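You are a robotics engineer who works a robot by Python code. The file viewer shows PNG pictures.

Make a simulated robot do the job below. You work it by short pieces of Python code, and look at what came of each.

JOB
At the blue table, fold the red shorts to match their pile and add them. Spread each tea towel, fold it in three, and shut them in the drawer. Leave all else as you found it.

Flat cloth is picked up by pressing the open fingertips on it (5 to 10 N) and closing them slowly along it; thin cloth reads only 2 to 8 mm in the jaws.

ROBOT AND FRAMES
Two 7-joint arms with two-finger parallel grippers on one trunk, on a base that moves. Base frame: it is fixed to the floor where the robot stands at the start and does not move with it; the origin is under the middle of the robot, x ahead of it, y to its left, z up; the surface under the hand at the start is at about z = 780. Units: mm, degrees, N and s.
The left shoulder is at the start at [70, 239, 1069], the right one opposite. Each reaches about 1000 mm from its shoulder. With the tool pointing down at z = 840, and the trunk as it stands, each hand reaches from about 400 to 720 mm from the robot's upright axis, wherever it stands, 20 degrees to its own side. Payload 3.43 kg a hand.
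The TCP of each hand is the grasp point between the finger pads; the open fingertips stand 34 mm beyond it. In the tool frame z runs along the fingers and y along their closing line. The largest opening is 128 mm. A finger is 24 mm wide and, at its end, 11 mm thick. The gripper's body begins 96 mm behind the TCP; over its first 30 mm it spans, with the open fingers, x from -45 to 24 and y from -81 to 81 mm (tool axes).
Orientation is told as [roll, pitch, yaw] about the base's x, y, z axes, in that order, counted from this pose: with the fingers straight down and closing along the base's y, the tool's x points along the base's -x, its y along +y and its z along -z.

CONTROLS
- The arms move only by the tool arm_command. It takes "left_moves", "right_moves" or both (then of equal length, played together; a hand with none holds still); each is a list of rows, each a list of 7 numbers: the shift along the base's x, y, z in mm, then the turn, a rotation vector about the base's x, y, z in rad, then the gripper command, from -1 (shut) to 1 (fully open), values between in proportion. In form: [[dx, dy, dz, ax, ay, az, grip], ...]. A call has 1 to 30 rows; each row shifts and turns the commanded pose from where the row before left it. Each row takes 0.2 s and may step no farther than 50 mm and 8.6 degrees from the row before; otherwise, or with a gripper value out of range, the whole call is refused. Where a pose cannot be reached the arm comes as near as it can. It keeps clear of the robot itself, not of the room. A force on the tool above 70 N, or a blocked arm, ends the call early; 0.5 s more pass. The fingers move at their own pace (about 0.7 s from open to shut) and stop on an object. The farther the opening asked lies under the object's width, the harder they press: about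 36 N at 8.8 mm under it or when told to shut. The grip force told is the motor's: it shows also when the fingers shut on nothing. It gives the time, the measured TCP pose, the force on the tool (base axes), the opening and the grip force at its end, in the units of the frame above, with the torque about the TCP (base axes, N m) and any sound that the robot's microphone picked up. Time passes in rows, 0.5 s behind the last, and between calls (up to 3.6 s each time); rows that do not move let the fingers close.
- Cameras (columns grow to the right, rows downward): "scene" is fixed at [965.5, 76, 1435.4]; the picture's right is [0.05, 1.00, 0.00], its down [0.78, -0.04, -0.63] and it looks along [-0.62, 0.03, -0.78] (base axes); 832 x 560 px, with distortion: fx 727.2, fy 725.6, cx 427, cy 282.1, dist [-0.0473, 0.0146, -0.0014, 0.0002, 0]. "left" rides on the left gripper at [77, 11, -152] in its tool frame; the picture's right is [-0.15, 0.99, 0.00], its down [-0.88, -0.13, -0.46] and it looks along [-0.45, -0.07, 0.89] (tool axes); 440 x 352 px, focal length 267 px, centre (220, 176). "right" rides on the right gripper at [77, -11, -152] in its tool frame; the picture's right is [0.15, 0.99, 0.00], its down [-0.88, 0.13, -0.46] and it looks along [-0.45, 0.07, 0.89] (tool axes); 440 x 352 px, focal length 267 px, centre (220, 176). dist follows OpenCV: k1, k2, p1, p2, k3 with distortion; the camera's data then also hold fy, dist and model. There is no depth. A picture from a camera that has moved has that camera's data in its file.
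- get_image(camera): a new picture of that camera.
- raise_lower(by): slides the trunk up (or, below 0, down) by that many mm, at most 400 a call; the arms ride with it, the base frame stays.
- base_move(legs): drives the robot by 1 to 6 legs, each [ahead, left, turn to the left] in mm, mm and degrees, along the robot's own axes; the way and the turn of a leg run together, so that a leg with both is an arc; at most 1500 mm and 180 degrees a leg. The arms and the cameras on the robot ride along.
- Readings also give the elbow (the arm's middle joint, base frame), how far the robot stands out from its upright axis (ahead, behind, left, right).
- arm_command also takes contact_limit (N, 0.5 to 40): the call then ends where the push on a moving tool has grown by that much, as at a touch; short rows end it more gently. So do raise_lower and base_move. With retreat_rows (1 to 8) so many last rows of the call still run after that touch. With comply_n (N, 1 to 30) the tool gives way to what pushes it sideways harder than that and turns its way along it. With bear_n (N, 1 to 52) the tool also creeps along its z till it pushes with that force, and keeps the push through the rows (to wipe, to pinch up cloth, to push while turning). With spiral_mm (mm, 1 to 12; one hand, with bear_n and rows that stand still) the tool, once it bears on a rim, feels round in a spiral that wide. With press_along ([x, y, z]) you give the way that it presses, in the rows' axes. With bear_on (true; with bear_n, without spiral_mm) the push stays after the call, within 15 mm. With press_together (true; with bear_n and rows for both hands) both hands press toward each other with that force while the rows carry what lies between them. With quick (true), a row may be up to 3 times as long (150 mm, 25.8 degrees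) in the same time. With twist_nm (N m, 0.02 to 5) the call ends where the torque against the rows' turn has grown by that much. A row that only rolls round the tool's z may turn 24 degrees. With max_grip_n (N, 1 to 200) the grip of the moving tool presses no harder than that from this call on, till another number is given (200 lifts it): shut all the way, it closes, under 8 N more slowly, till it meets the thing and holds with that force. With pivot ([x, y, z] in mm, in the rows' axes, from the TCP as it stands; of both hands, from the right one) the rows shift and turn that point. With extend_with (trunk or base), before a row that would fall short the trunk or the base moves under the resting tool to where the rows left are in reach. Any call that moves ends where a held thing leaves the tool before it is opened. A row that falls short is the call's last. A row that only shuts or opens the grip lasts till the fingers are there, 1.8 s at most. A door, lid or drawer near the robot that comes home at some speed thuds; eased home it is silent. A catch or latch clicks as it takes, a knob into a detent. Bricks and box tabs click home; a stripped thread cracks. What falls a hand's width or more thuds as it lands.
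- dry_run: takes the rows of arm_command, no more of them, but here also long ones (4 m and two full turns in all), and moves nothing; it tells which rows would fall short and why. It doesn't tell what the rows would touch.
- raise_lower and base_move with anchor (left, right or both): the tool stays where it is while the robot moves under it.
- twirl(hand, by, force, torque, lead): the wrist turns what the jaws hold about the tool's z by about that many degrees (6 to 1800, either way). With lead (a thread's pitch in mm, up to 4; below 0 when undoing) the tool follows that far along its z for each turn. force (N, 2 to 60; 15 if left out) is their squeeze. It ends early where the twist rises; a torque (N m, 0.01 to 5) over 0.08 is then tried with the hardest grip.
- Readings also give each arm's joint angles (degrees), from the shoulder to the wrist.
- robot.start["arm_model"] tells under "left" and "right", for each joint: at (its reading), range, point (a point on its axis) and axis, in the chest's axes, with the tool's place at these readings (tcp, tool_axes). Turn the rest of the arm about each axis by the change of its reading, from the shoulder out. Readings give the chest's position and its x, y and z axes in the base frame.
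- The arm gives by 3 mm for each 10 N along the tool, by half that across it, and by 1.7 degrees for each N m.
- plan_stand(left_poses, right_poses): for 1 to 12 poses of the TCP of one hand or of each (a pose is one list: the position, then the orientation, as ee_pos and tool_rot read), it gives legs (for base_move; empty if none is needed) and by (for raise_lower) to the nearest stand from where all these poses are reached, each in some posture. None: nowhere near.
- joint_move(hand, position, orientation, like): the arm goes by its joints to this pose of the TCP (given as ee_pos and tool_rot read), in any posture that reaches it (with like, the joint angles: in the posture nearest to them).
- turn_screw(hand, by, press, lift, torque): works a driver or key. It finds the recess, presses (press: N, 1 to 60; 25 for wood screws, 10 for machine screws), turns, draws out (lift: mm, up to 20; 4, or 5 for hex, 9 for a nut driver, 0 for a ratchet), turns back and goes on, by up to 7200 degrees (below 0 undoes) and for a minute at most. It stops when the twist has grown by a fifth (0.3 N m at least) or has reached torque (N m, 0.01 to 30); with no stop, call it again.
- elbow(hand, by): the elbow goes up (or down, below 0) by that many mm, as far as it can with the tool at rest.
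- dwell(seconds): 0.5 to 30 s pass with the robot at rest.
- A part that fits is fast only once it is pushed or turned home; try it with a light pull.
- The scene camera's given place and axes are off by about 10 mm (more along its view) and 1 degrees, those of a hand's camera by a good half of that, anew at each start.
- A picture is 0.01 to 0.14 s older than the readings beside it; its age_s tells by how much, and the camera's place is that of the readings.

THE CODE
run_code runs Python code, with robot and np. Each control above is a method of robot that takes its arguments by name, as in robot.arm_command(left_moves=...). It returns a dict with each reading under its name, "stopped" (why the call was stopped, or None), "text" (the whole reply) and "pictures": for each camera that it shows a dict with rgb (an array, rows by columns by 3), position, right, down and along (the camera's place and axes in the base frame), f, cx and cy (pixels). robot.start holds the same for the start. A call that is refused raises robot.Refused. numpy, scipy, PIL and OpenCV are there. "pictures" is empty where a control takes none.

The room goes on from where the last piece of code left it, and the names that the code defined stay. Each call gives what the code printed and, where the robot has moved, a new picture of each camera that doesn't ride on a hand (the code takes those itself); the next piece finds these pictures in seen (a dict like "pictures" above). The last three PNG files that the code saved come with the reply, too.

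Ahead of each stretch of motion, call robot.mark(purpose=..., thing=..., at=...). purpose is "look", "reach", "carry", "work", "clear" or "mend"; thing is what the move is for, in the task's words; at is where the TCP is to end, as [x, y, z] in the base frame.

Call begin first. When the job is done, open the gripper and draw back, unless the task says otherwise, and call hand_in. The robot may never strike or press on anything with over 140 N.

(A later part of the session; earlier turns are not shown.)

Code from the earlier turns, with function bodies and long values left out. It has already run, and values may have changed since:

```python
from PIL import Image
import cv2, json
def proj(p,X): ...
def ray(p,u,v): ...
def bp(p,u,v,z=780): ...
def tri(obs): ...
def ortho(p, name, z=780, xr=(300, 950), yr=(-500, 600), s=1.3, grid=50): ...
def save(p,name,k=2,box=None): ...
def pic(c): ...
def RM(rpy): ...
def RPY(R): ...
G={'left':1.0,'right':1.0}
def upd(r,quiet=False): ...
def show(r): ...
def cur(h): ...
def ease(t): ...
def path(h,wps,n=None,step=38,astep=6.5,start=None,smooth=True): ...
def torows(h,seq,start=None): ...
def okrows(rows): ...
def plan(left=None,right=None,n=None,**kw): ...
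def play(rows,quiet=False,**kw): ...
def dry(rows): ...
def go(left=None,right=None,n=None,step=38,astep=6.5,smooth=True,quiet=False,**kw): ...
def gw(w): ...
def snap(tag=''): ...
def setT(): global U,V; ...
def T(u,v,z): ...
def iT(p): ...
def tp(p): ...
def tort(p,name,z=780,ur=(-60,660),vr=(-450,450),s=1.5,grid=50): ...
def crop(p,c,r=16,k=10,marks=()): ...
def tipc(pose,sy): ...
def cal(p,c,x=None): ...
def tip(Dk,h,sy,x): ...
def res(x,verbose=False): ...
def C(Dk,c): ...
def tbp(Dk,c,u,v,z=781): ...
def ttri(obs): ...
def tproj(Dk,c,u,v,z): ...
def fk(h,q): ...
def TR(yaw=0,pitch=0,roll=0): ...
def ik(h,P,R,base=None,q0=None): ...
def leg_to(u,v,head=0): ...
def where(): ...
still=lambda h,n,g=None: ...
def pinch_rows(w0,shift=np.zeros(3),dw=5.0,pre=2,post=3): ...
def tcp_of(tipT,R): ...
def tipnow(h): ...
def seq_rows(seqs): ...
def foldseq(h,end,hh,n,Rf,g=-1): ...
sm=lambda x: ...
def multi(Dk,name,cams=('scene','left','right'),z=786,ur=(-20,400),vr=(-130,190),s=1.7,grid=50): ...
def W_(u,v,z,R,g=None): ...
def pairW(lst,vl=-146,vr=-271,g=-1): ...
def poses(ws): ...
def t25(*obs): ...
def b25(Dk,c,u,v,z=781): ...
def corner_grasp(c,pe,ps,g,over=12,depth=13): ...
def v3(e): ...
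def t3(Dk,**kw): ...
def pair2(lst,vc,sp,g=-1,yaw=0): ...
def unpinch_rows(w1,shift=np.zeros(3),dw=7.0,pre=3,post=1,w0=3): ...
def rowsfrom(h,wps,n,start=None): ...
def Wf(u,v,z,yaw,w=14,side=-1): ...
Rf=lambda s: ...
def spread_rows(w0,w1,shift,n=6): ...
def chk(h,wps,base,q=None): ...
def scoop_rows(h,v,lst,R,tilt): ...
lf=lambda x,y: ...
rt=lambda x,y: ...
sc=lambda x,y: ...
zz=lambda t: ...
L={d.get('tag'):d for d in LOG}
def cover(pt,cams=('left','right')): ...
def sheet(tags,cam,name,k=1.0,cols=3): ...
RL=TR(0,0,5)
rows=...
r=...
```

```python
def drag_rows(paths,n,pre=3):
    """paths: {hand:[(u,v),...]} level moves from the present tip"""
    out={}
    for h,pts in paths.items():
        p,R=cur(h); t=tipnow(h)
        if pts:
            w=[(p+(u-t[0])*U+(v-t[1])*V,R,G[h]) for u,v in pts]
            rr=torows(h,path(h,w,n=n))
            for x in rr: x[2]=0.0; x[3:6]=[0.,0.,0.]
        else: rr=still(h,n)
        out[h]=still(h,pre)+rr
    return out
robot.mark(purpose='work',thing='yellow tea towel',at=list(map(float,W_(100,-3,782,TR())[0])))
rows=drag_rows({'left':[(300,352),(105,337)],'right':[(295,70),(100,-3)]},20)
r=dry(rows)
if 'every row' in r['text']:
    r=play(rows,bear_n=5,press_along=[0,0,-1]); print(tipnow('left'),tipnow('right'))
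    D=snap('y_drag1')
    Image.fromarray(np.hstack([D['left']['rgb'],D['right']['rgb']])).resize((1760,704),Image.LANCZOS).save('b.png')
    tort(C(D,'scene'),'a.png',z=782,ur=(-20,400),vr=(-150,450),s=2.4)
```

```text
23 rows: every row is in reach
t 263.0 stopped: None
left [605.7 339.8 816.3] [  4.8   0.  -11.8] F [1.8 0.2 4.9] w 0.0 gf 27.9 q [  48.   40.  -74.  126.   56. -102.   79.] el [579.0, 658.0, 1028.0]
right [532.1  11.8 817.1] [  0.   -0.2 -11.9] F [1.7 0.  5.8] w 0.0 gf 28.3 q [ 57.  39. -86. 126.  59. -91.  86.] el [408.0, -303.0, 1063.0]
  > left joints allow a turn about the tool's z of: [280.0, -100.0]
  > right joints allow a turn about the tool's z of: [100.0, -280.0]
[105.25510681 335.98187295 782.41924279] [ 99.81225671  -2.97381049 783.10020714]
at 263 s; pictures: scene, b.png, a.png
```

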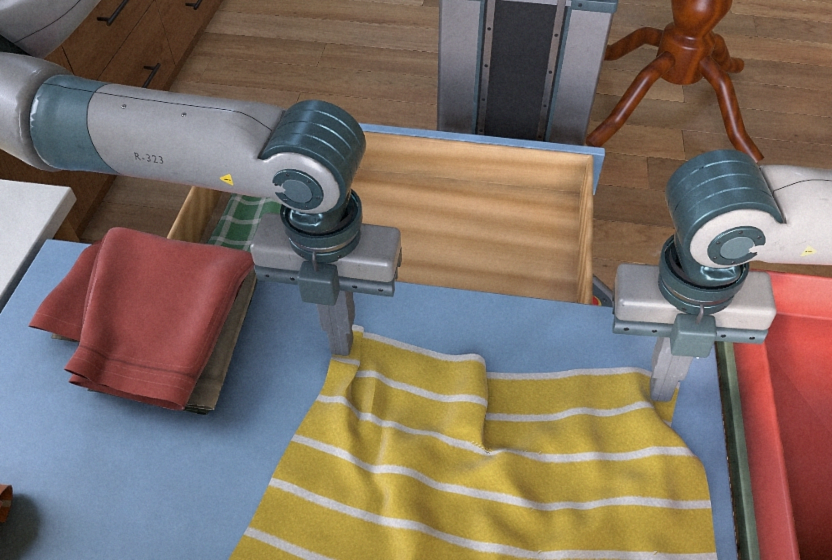

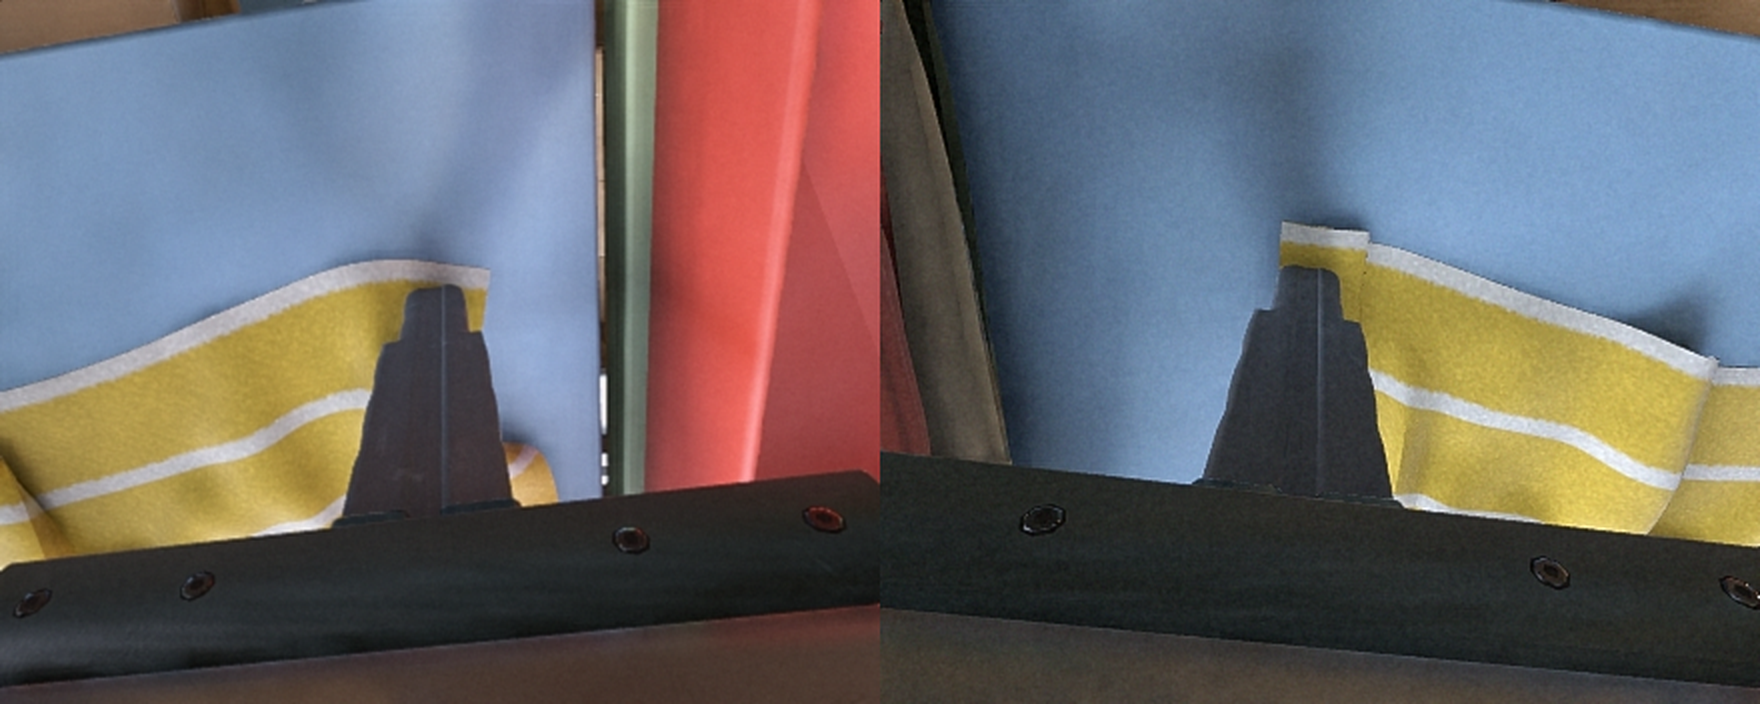

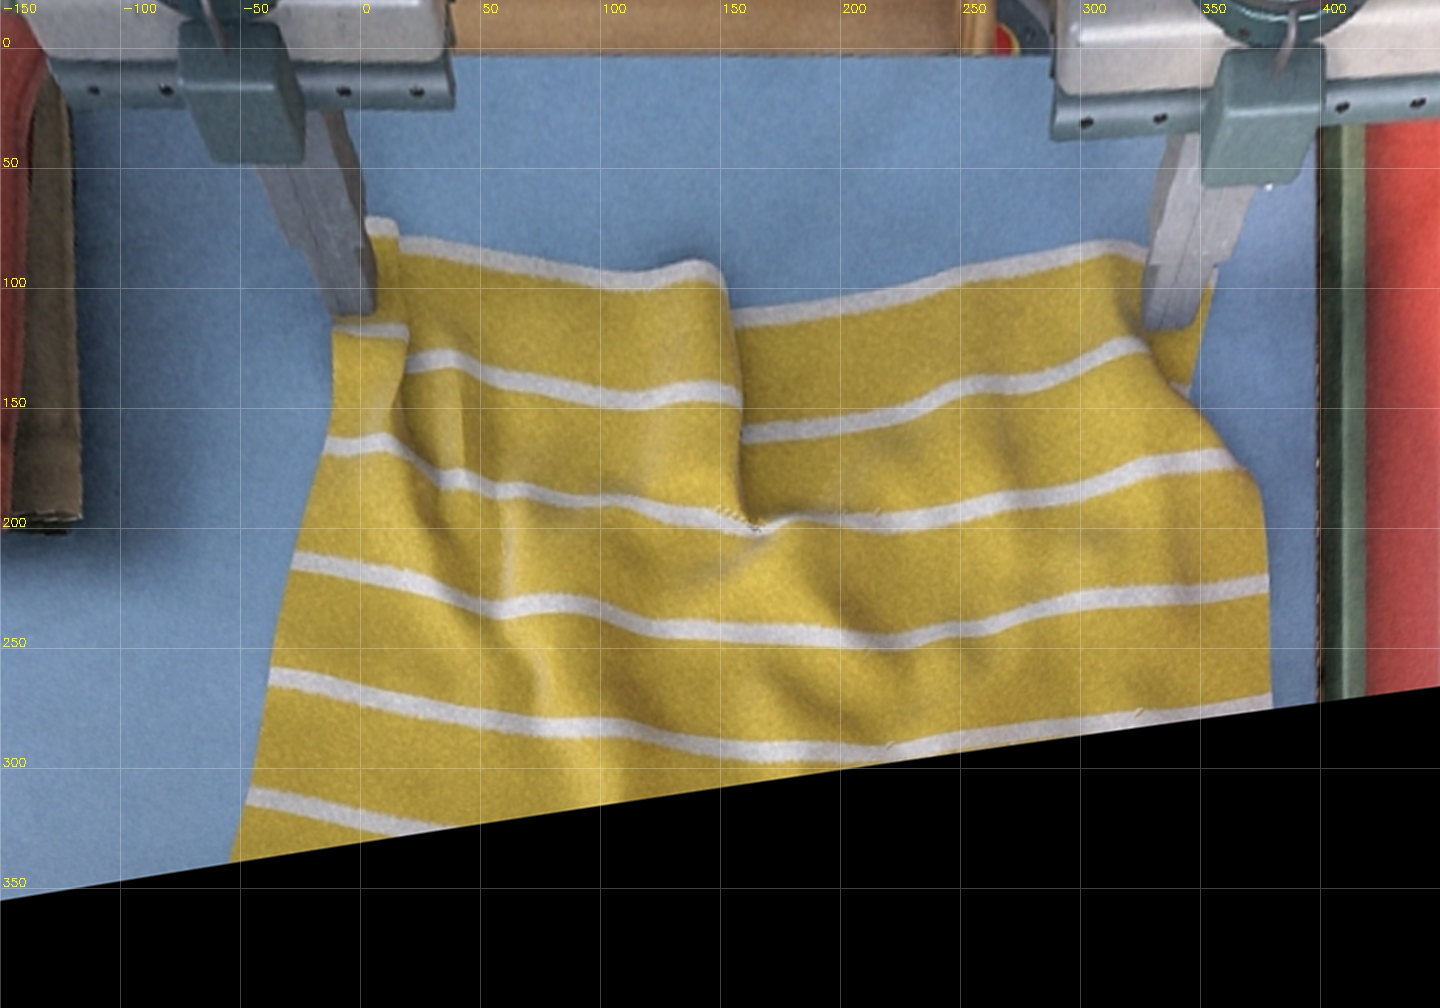

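```python
robot.mark(purpose='work',thing='yellow tea towel',at=list(map(float,W_(40,-58,782,TR())[0])))
rows=drag_rows({'left':[(40,343)],'right':[(44,-58)]},9,pre=1)
r=dry(rows)
if 'every row' in r['text']:
    r=play(rows,bear_n=5,press_along=[0,0,-1]); print(tipnow('left'),tipnow('right'))
    D=snap('y_drag2')
    Image.fromarray(np.hstack([D['left']['rgb'],D['right']['rgb']])).resize((1760,704),Image.LANCZOS).save('b.png')
    tort(C(D,'scene'),'a.png',z=782,ur=(-20,400),vr=(-150,450),s=2.4)
```

```text
10 rows: every row is in reach
t 265.5 stopped: None
left [543.6 359.3 816.3] [  4.7   0.1 -11.8] F [ 1.4 -0.9  4.2] w 0.0 gf 27.8 q [  44.   42.  -76.  136.   53. -104.   86.] el [557.0, 677.0, 1015.0]
right [466.  -30.8 816.6] [  0.3  -0.1 -11.8] F [1.4 1.4 4.3] w 0.0 gf 28.7 q [ 53.  49. -87. 136.  55. -90.  86.] el [346.0, -348.0, 1072.0]
  > left joints allow a turn about the tool's z of: [290.0, -90.0]
  > right joints allow a turn about the tool's z of: [100.0, -280.0]
[ 40.43177326 342.42459265 782.41438046] [ 43.66533725 -57.91460924 782.60051785]
at 266 s; pictures: scene, b.png, a.png
```

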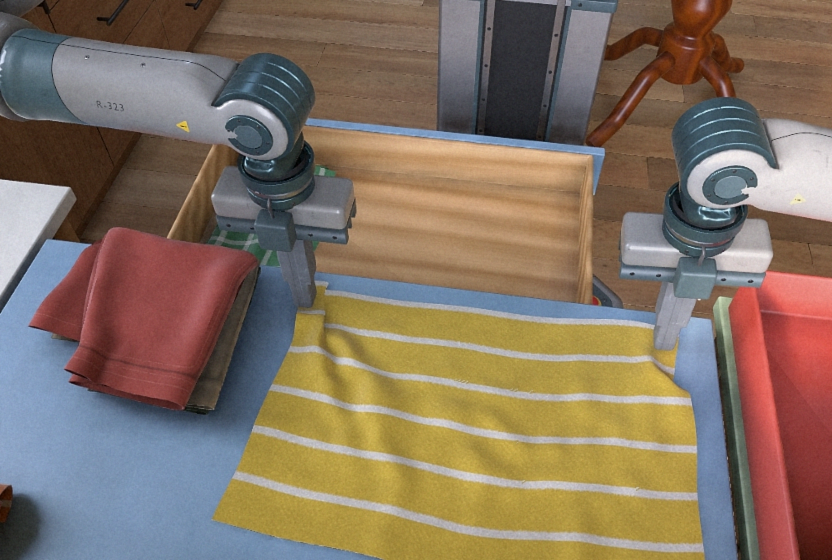

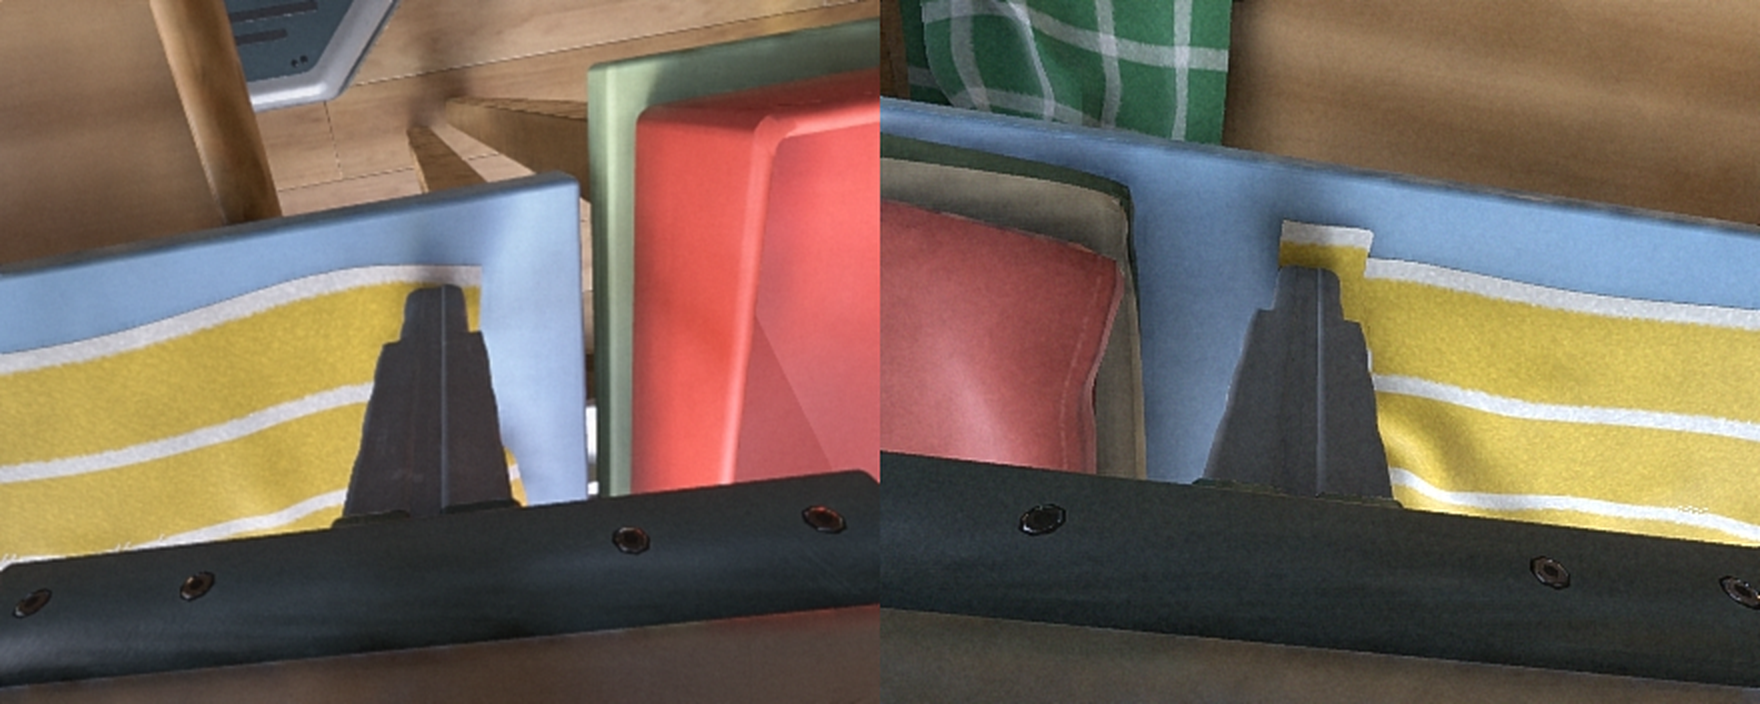

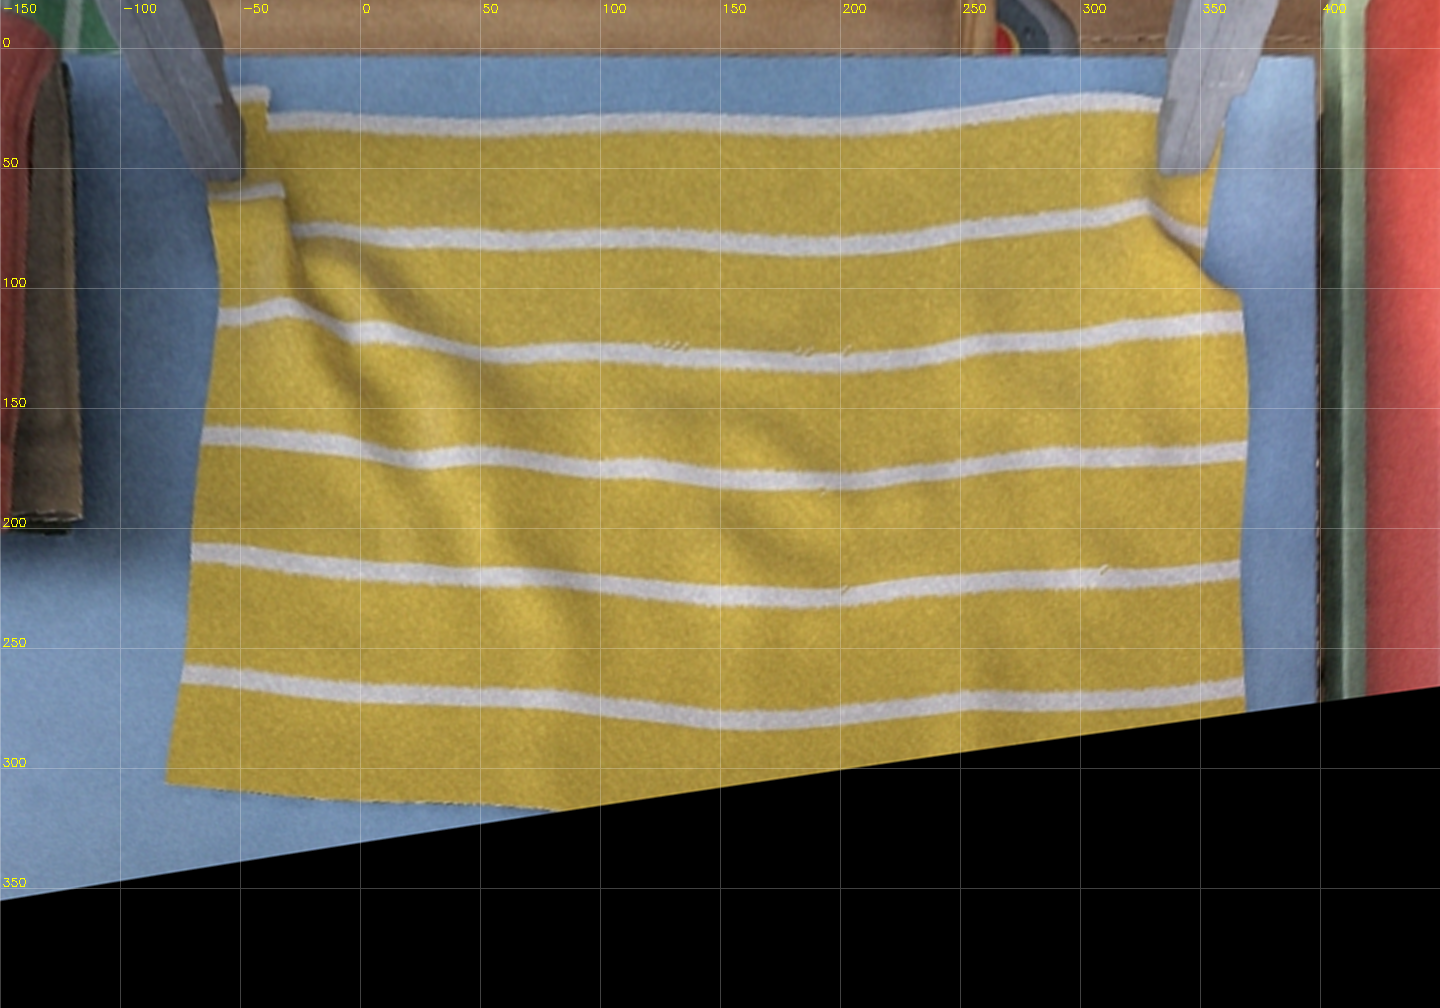

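```python
rr=[[0,0,0.8,0,0,0,-1]]+[[*map(float,(-24*V+3*U)/5),0,0,0,-1]]*5
ll=[[0,0,-0.8,0,0,0,-1]]+still('left',5)
r=play({'left':ll,'right':rr}); print(tipnow('left'),tipnow('right'))
D=snap('y_drag3')
Image.fromarray(np.hstack([D['left']['rgb'],D['right']['rgb']])).resize((1760,704),Image.LANCZOS).save('b.png')
tort(C(D,'scene'),'a.png',z=782,ur=(-20,400),vr=(-150,450),s=2.4)
```

```text
t 267.2 stopped: None
left [543.  359.3 816.2] [  4.6   0.1 -11.7] F [ 2.  -0.3  7.1] w 0.0 gf 27.7 q [  45.   43.  -78.  136.   53. -103.   87.] el [561.0, 677.0, 1021.0]
right [463.3 -54.5 816.2] [  0.2   0.  -11.8] F [0.9 2.  3.2] w 0.0 gf 27.8 q [ 53.  53. -86. 136.  56. -88.  83.] el [327.0, -364.0, 1084.0]
  > left joints allow a turn about the tool's z of: [290.0, -90.0]
  > right joints allow a turn about the tool's z of: [110.0, -280.0]
[ 39.83936877 342.24367542 782.30956975] [ 45.76805074 -81.72895251 782.20020714]
at 267 s; pictures: scene, b.png, a.png
```

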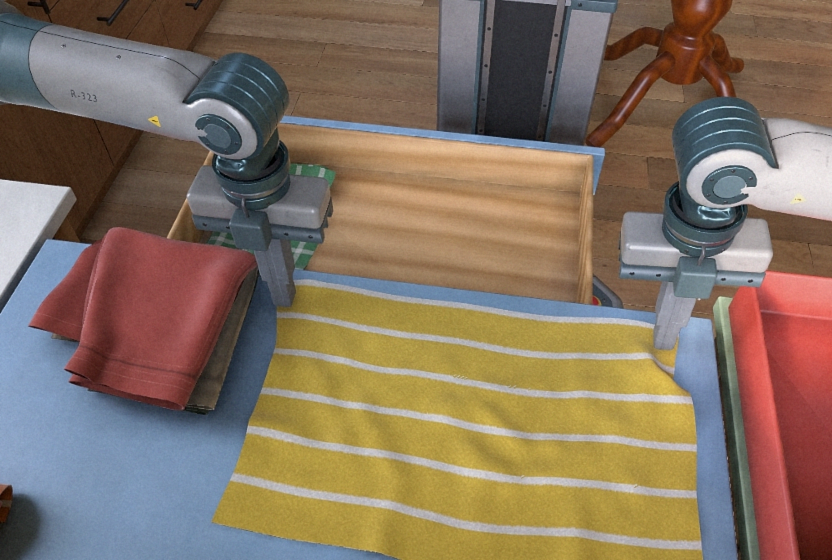

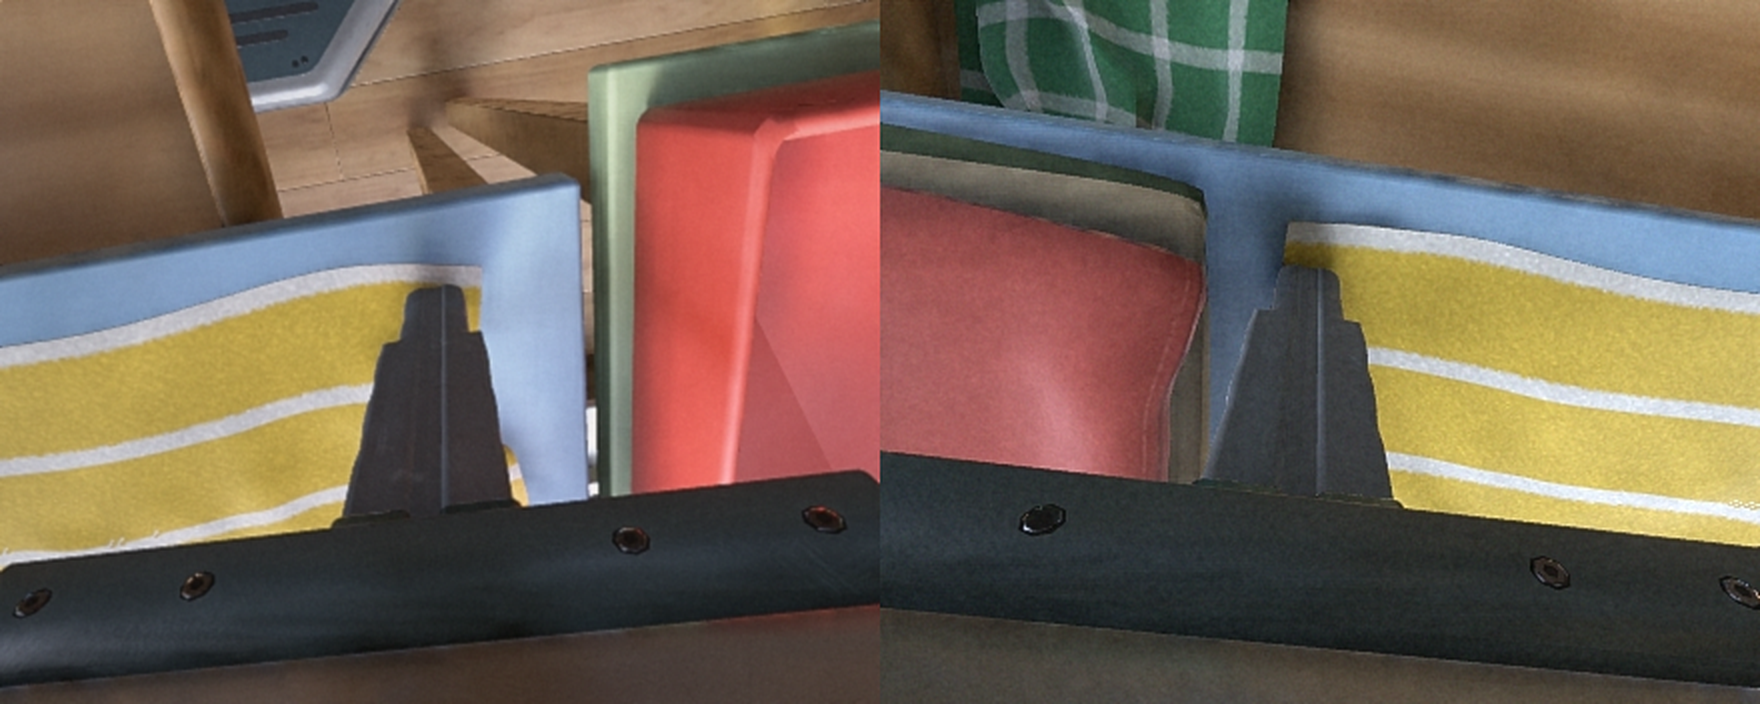

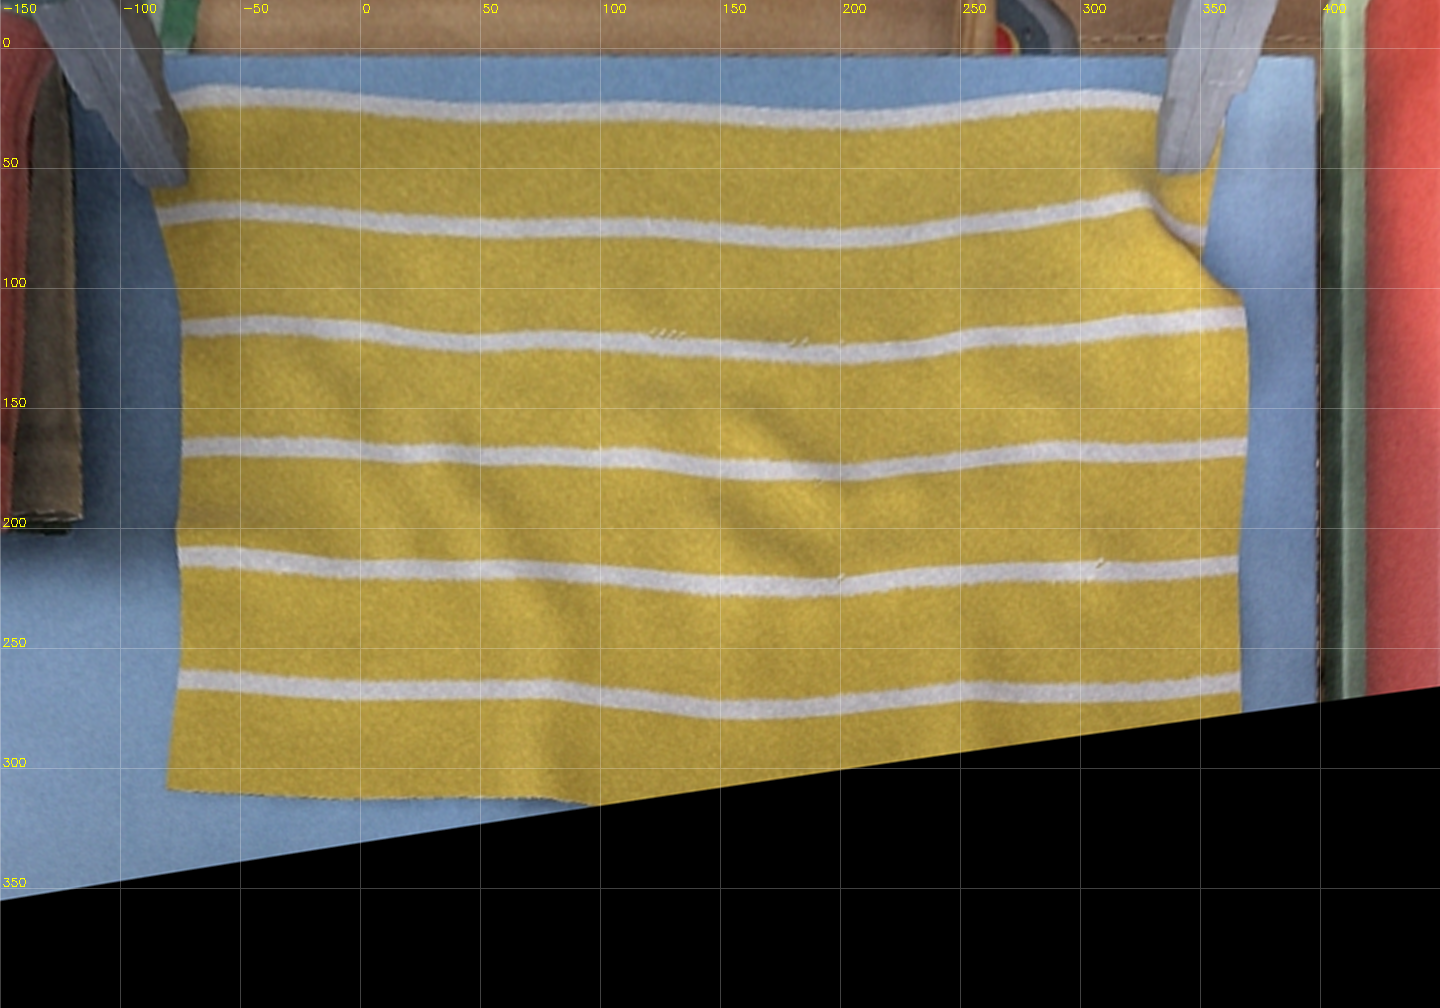

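```python
robot.mark(purpose='reach',thing='yellow tea towel',at=list(map(float,W_(50,219,783,TR())[0])))
g=gw(46)
rows=plan(left=[W_(40,342,805,TR(0,0,4),-1),W_(55,347,835,TR(),g)],
          right=[W_(46,-81,805,TR(),-1),W_(150,30,850,TR(),gw(20)),W_(260,240,850,TR(),g),W_(297,347,840,TR(),g)],step=36)
r=dry(rows)
if 'every row' in r['text']:
    r=play(rows,quiet=True); print(r['stopped']); D1=snap('y_f00')
    r=robot.base_move(legs=[leg_to(-324,20,0)]); upd(r); where(); print(tipnow('left'),tipnow('right'))
    D=snap('y_f0')
    Image.fromarray(np.hstack([D['left']['rgb'],D['right']['rgb']])).resize((1760,704),Image.LANCZOS).save('b.png')
    multi(D,'c.png',cams=('scene','left','right'),z=781,ur=(-20,400),vr=(80,420),s=1.7)
```

```text
16 rows: every row is in reach
None
t 272.3 stopped: None
left [528.3 246.4 865.3] [  0.3  -0.1 -11.3] F [0.5 0.4 0.2] w 46.3 gf 0.0 q [  52.   47.  -76.  139.   62. -100.   87.] el [543.0, 577.0, 1066.0]
right [766.2 197.9 872.1] [ -0.4   0.2 -11.2] F [0.5 0.  0.8] w 46.0 gf 0.2 q [ 71. -15. -81.  53.  67. -90.  66.] el [545.0, -63.0, 1127.0]
base [-326.4   23.1] 0.1 chest z 1254.1 ('left', array([ 48.4, 226. , 865.3]), 'el', array([  -4.,  553., 1066.])) ('right', array([291.2, 226.7, 872.1]), 'el', array([ 127.,  -74., 1127.]))
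[ 48.4567252  226.16011614 831.30051785] [291.0743162  226.49408521 838.10103569]
at 272 s; pictures: scene, b.png, c.png
```

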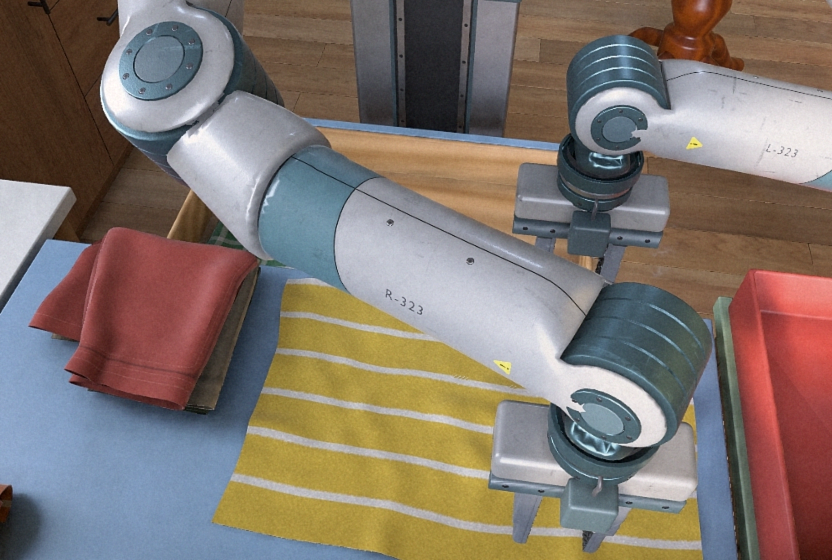

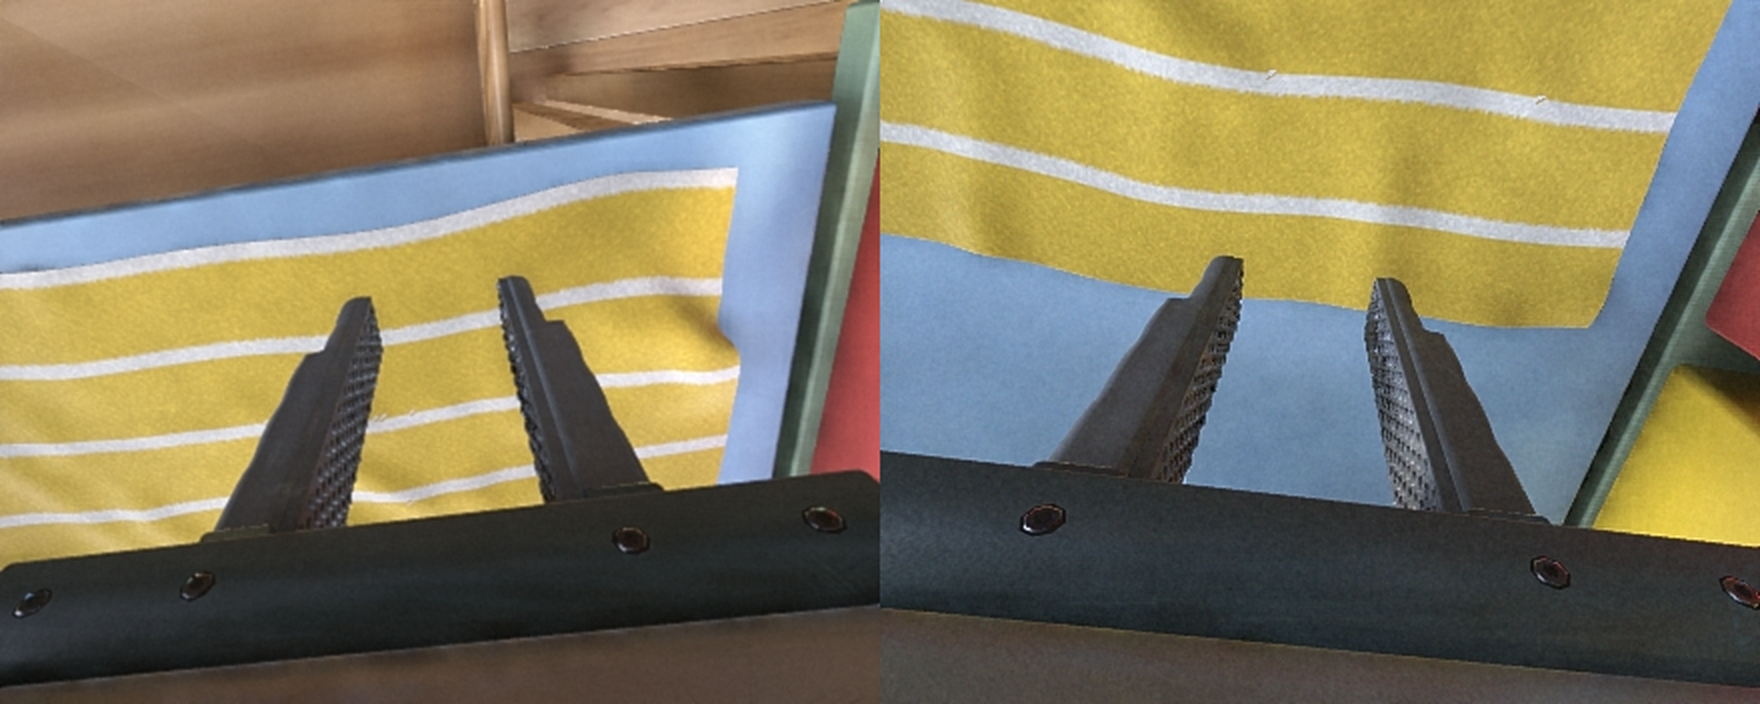

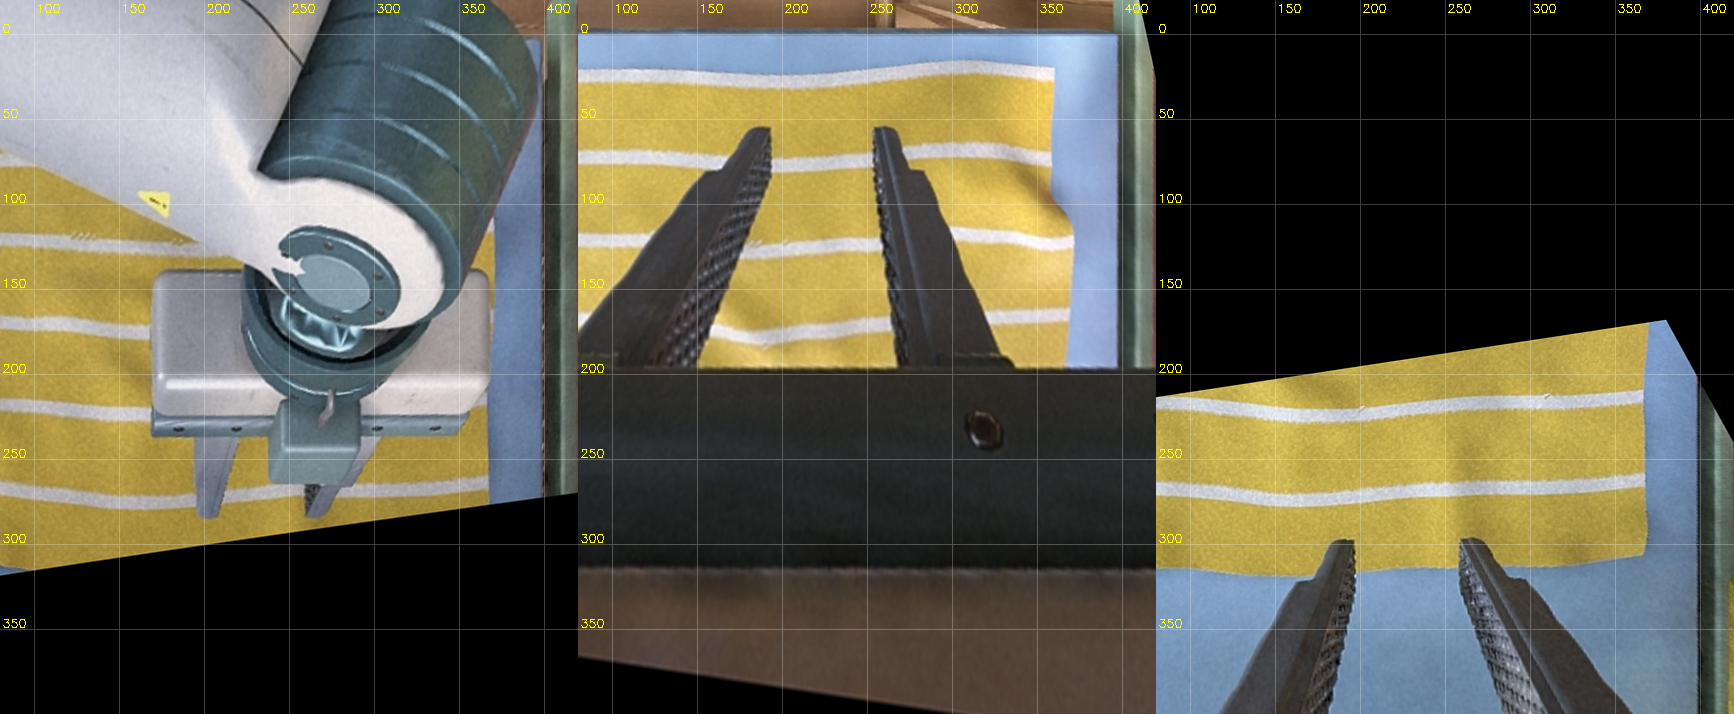

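```python
rows=plan(left=[W_(50,215,800,TR(),g),W_(50,215,783.5,TR(),g)],right=[W_(289,218,800,TR(),g),W_(289,218,783.5,TR(),g)],step=14)
r=play(rows,quiet=True); print(r['stopped'],tipnow('left'),tipnow('right'))
robot.mark(purpose='work',thing='yellow tea towel',at=list(map(float,W_(50,-58,797,TR(0,0,32))[0])))
pr=pinch_rows(46,shift=-20*V,pre=3)
r=play({'left':pr,'right':pr},bear_n=7); print(tipnow('left'),tipnow('right'))
D=snap('y_f1')
Image.fromarray(np.hstack([D['left']['rgb'],D['right']['rgb']])).resize((1760,704),Image.LANCZOS).save('b.png')
```

```text
None [ 49.84843657 211.87025372 784.20005178] [288.13425707 215.06229807 784.10041428]
t 276.9 stopped: None
left [523.7 212.9 816. ] [  0.3  -0.3 -11.8] F [2.2 0.7 5.6] w 2.3 gf 36.0 q [ 48.  42. -79. 134.  54. -98.  86.] el [538.0, 548.0, 1029.0]
right [756.1 168.2 817.6] [  0.2  -0.1 -11.4] F [-1.2  3.   7.3] w 6.6 gf 10.4 q [ 66. -11. -82.  56.  64. -86.  66.] el [535.0, -90.0, 1090.0]
  > left joints allow a turn about the tool's z of: [290.0, -100.0]
  > right joints allow a turn about the tool's z of: [120.0, -240.0]
[ 50.86590935 192.42260952 782.00093212] [287.38227045 195.72039675 783.60025892]
at 277 s; pictures: scene, b.png
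```

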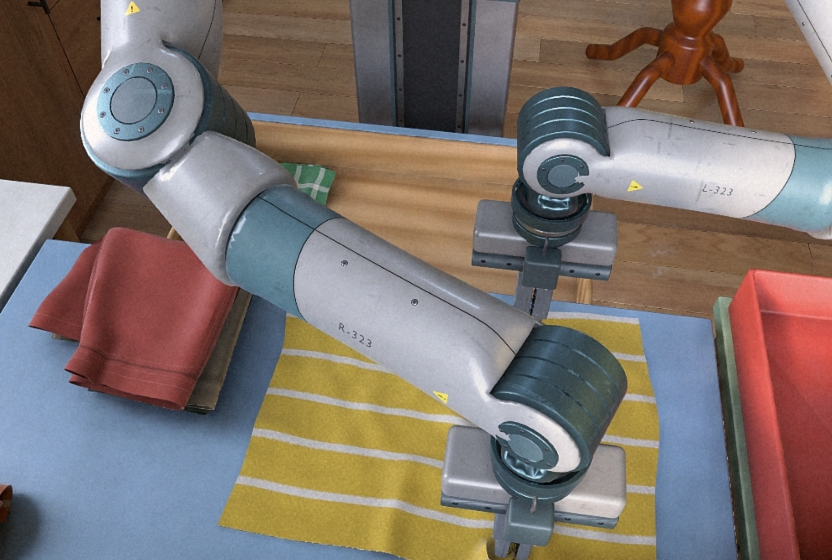

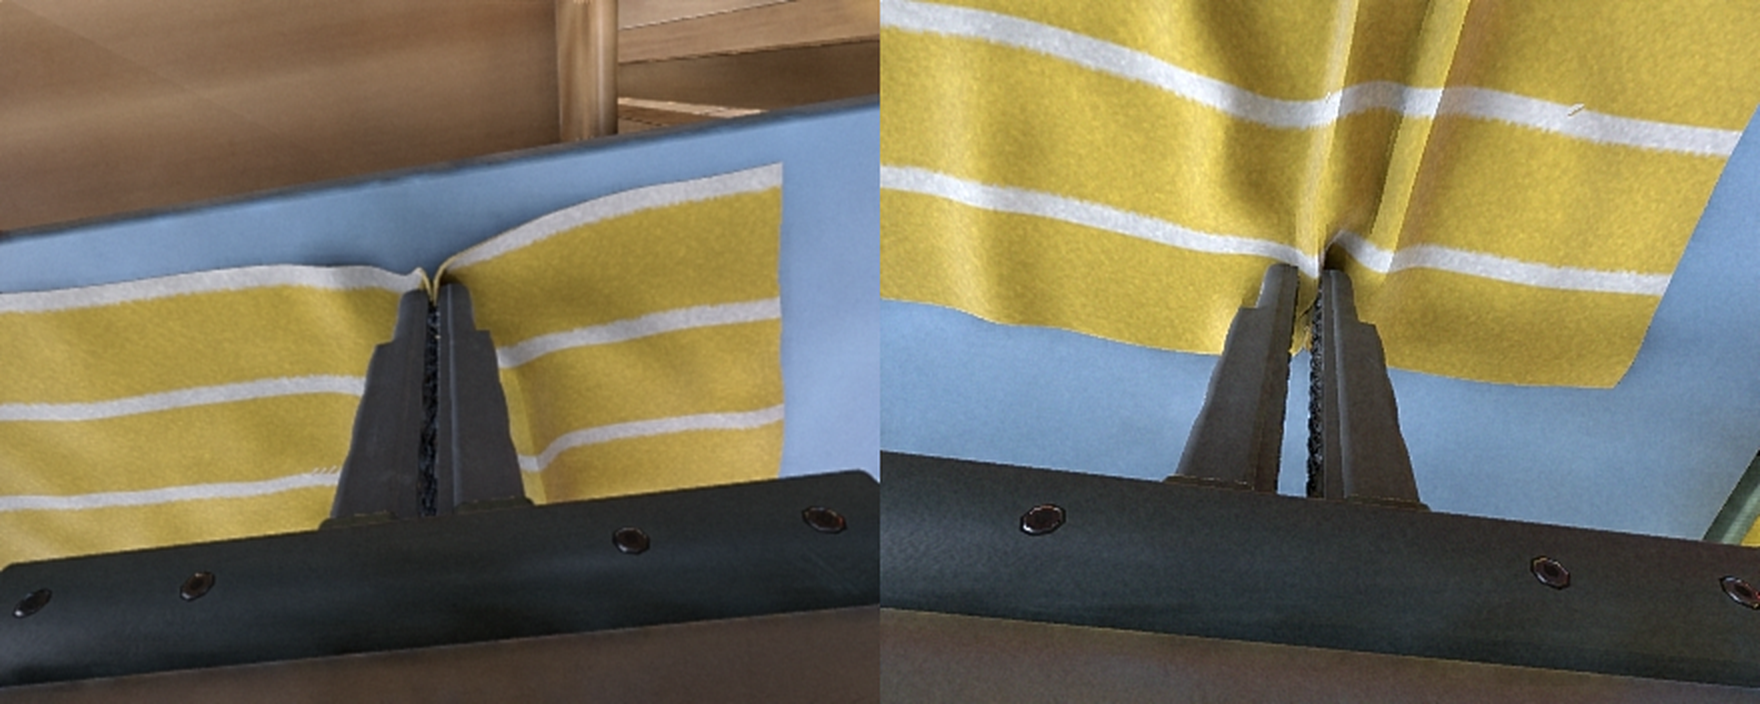

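```python
Rf=lambda s: TR(0,0,32*sm((s-0.35)/0.65) if s>0.35 else 0)
print([round(float(np.degrees(np.arcsin(Rf(s)[:,2]@V))),1) for s in np.linspace(0,1,11)])
seqs={'left':foldseq('left',(49,-61,797),100,20,Rf),'right':foldseq('right',(288,-56,797),100,20,Rf)}
rows=seq_rows(seqs); r=dry(rows)
```

```text
[0.0, 0.0, 0.0, 0.0, 0.5, 4.3, 10.6, 17.8, 24.8, 30.0, 32.0]
20 rows: every row is in reach
at 277 s; pictures: scene
```

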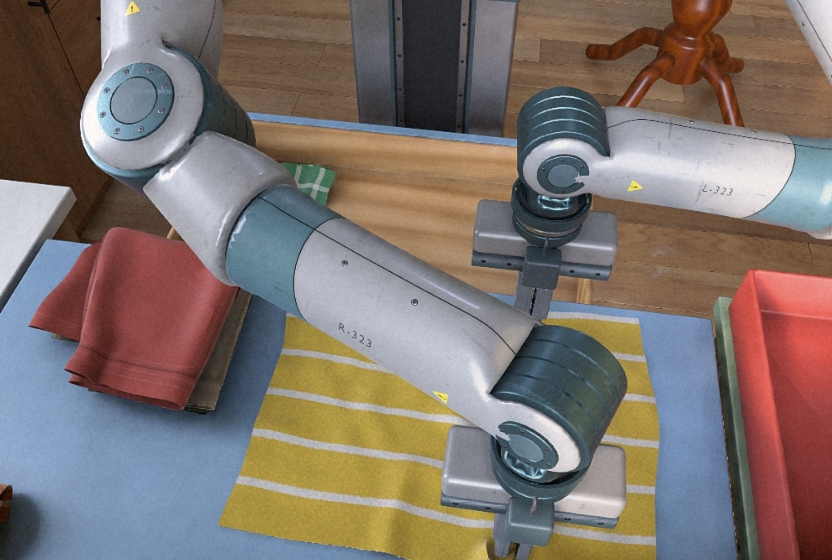

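```python
r=play(rows); print(tipnow('left'),tipnow('right'))
D=snap('y_f2')
Image.fromarray(np.hstack([D['left']['rgb'],D['right']['rgb']])).resize((1760,704),Image.LANCZOS).save('b.png')
multi(D,'c.png',cams=('scene','left','right'),z=786,ur=(-20,380),vr=(-140,160),s=1.9)
```

```text
t 282.0 stopped: None
left [465.5 -52.3 824.1] [ 31.8   0.1 -11.5] F [ 2.6 -0.8  0.2] w 2.2 gf 36.2 q [  75.  -17. -113.   88.   87. -102.  110.] el [581.0, 113.0, 1140.0]
right [702.  -99.8 824. ] [ 32.2   0.3 -12.2] F [-0.6  1.5  2.4] w 2.1 gf 36.0 q [ 50.  34. -63.  91.  80. -69.  45.] el [385.0, -398.0, 1029.0]
  > left joints allow a turn about the tool's z of: [280.0, -60.0]
  > right joints allow a turn about the tool's z of: [130.0, -210.0]
[ 47.36302817 -61.3310004  795.20369245] [288.70206262 -59.6826823  795.22982673]
at 282 s; pictures: scene, b.png, c.png
```

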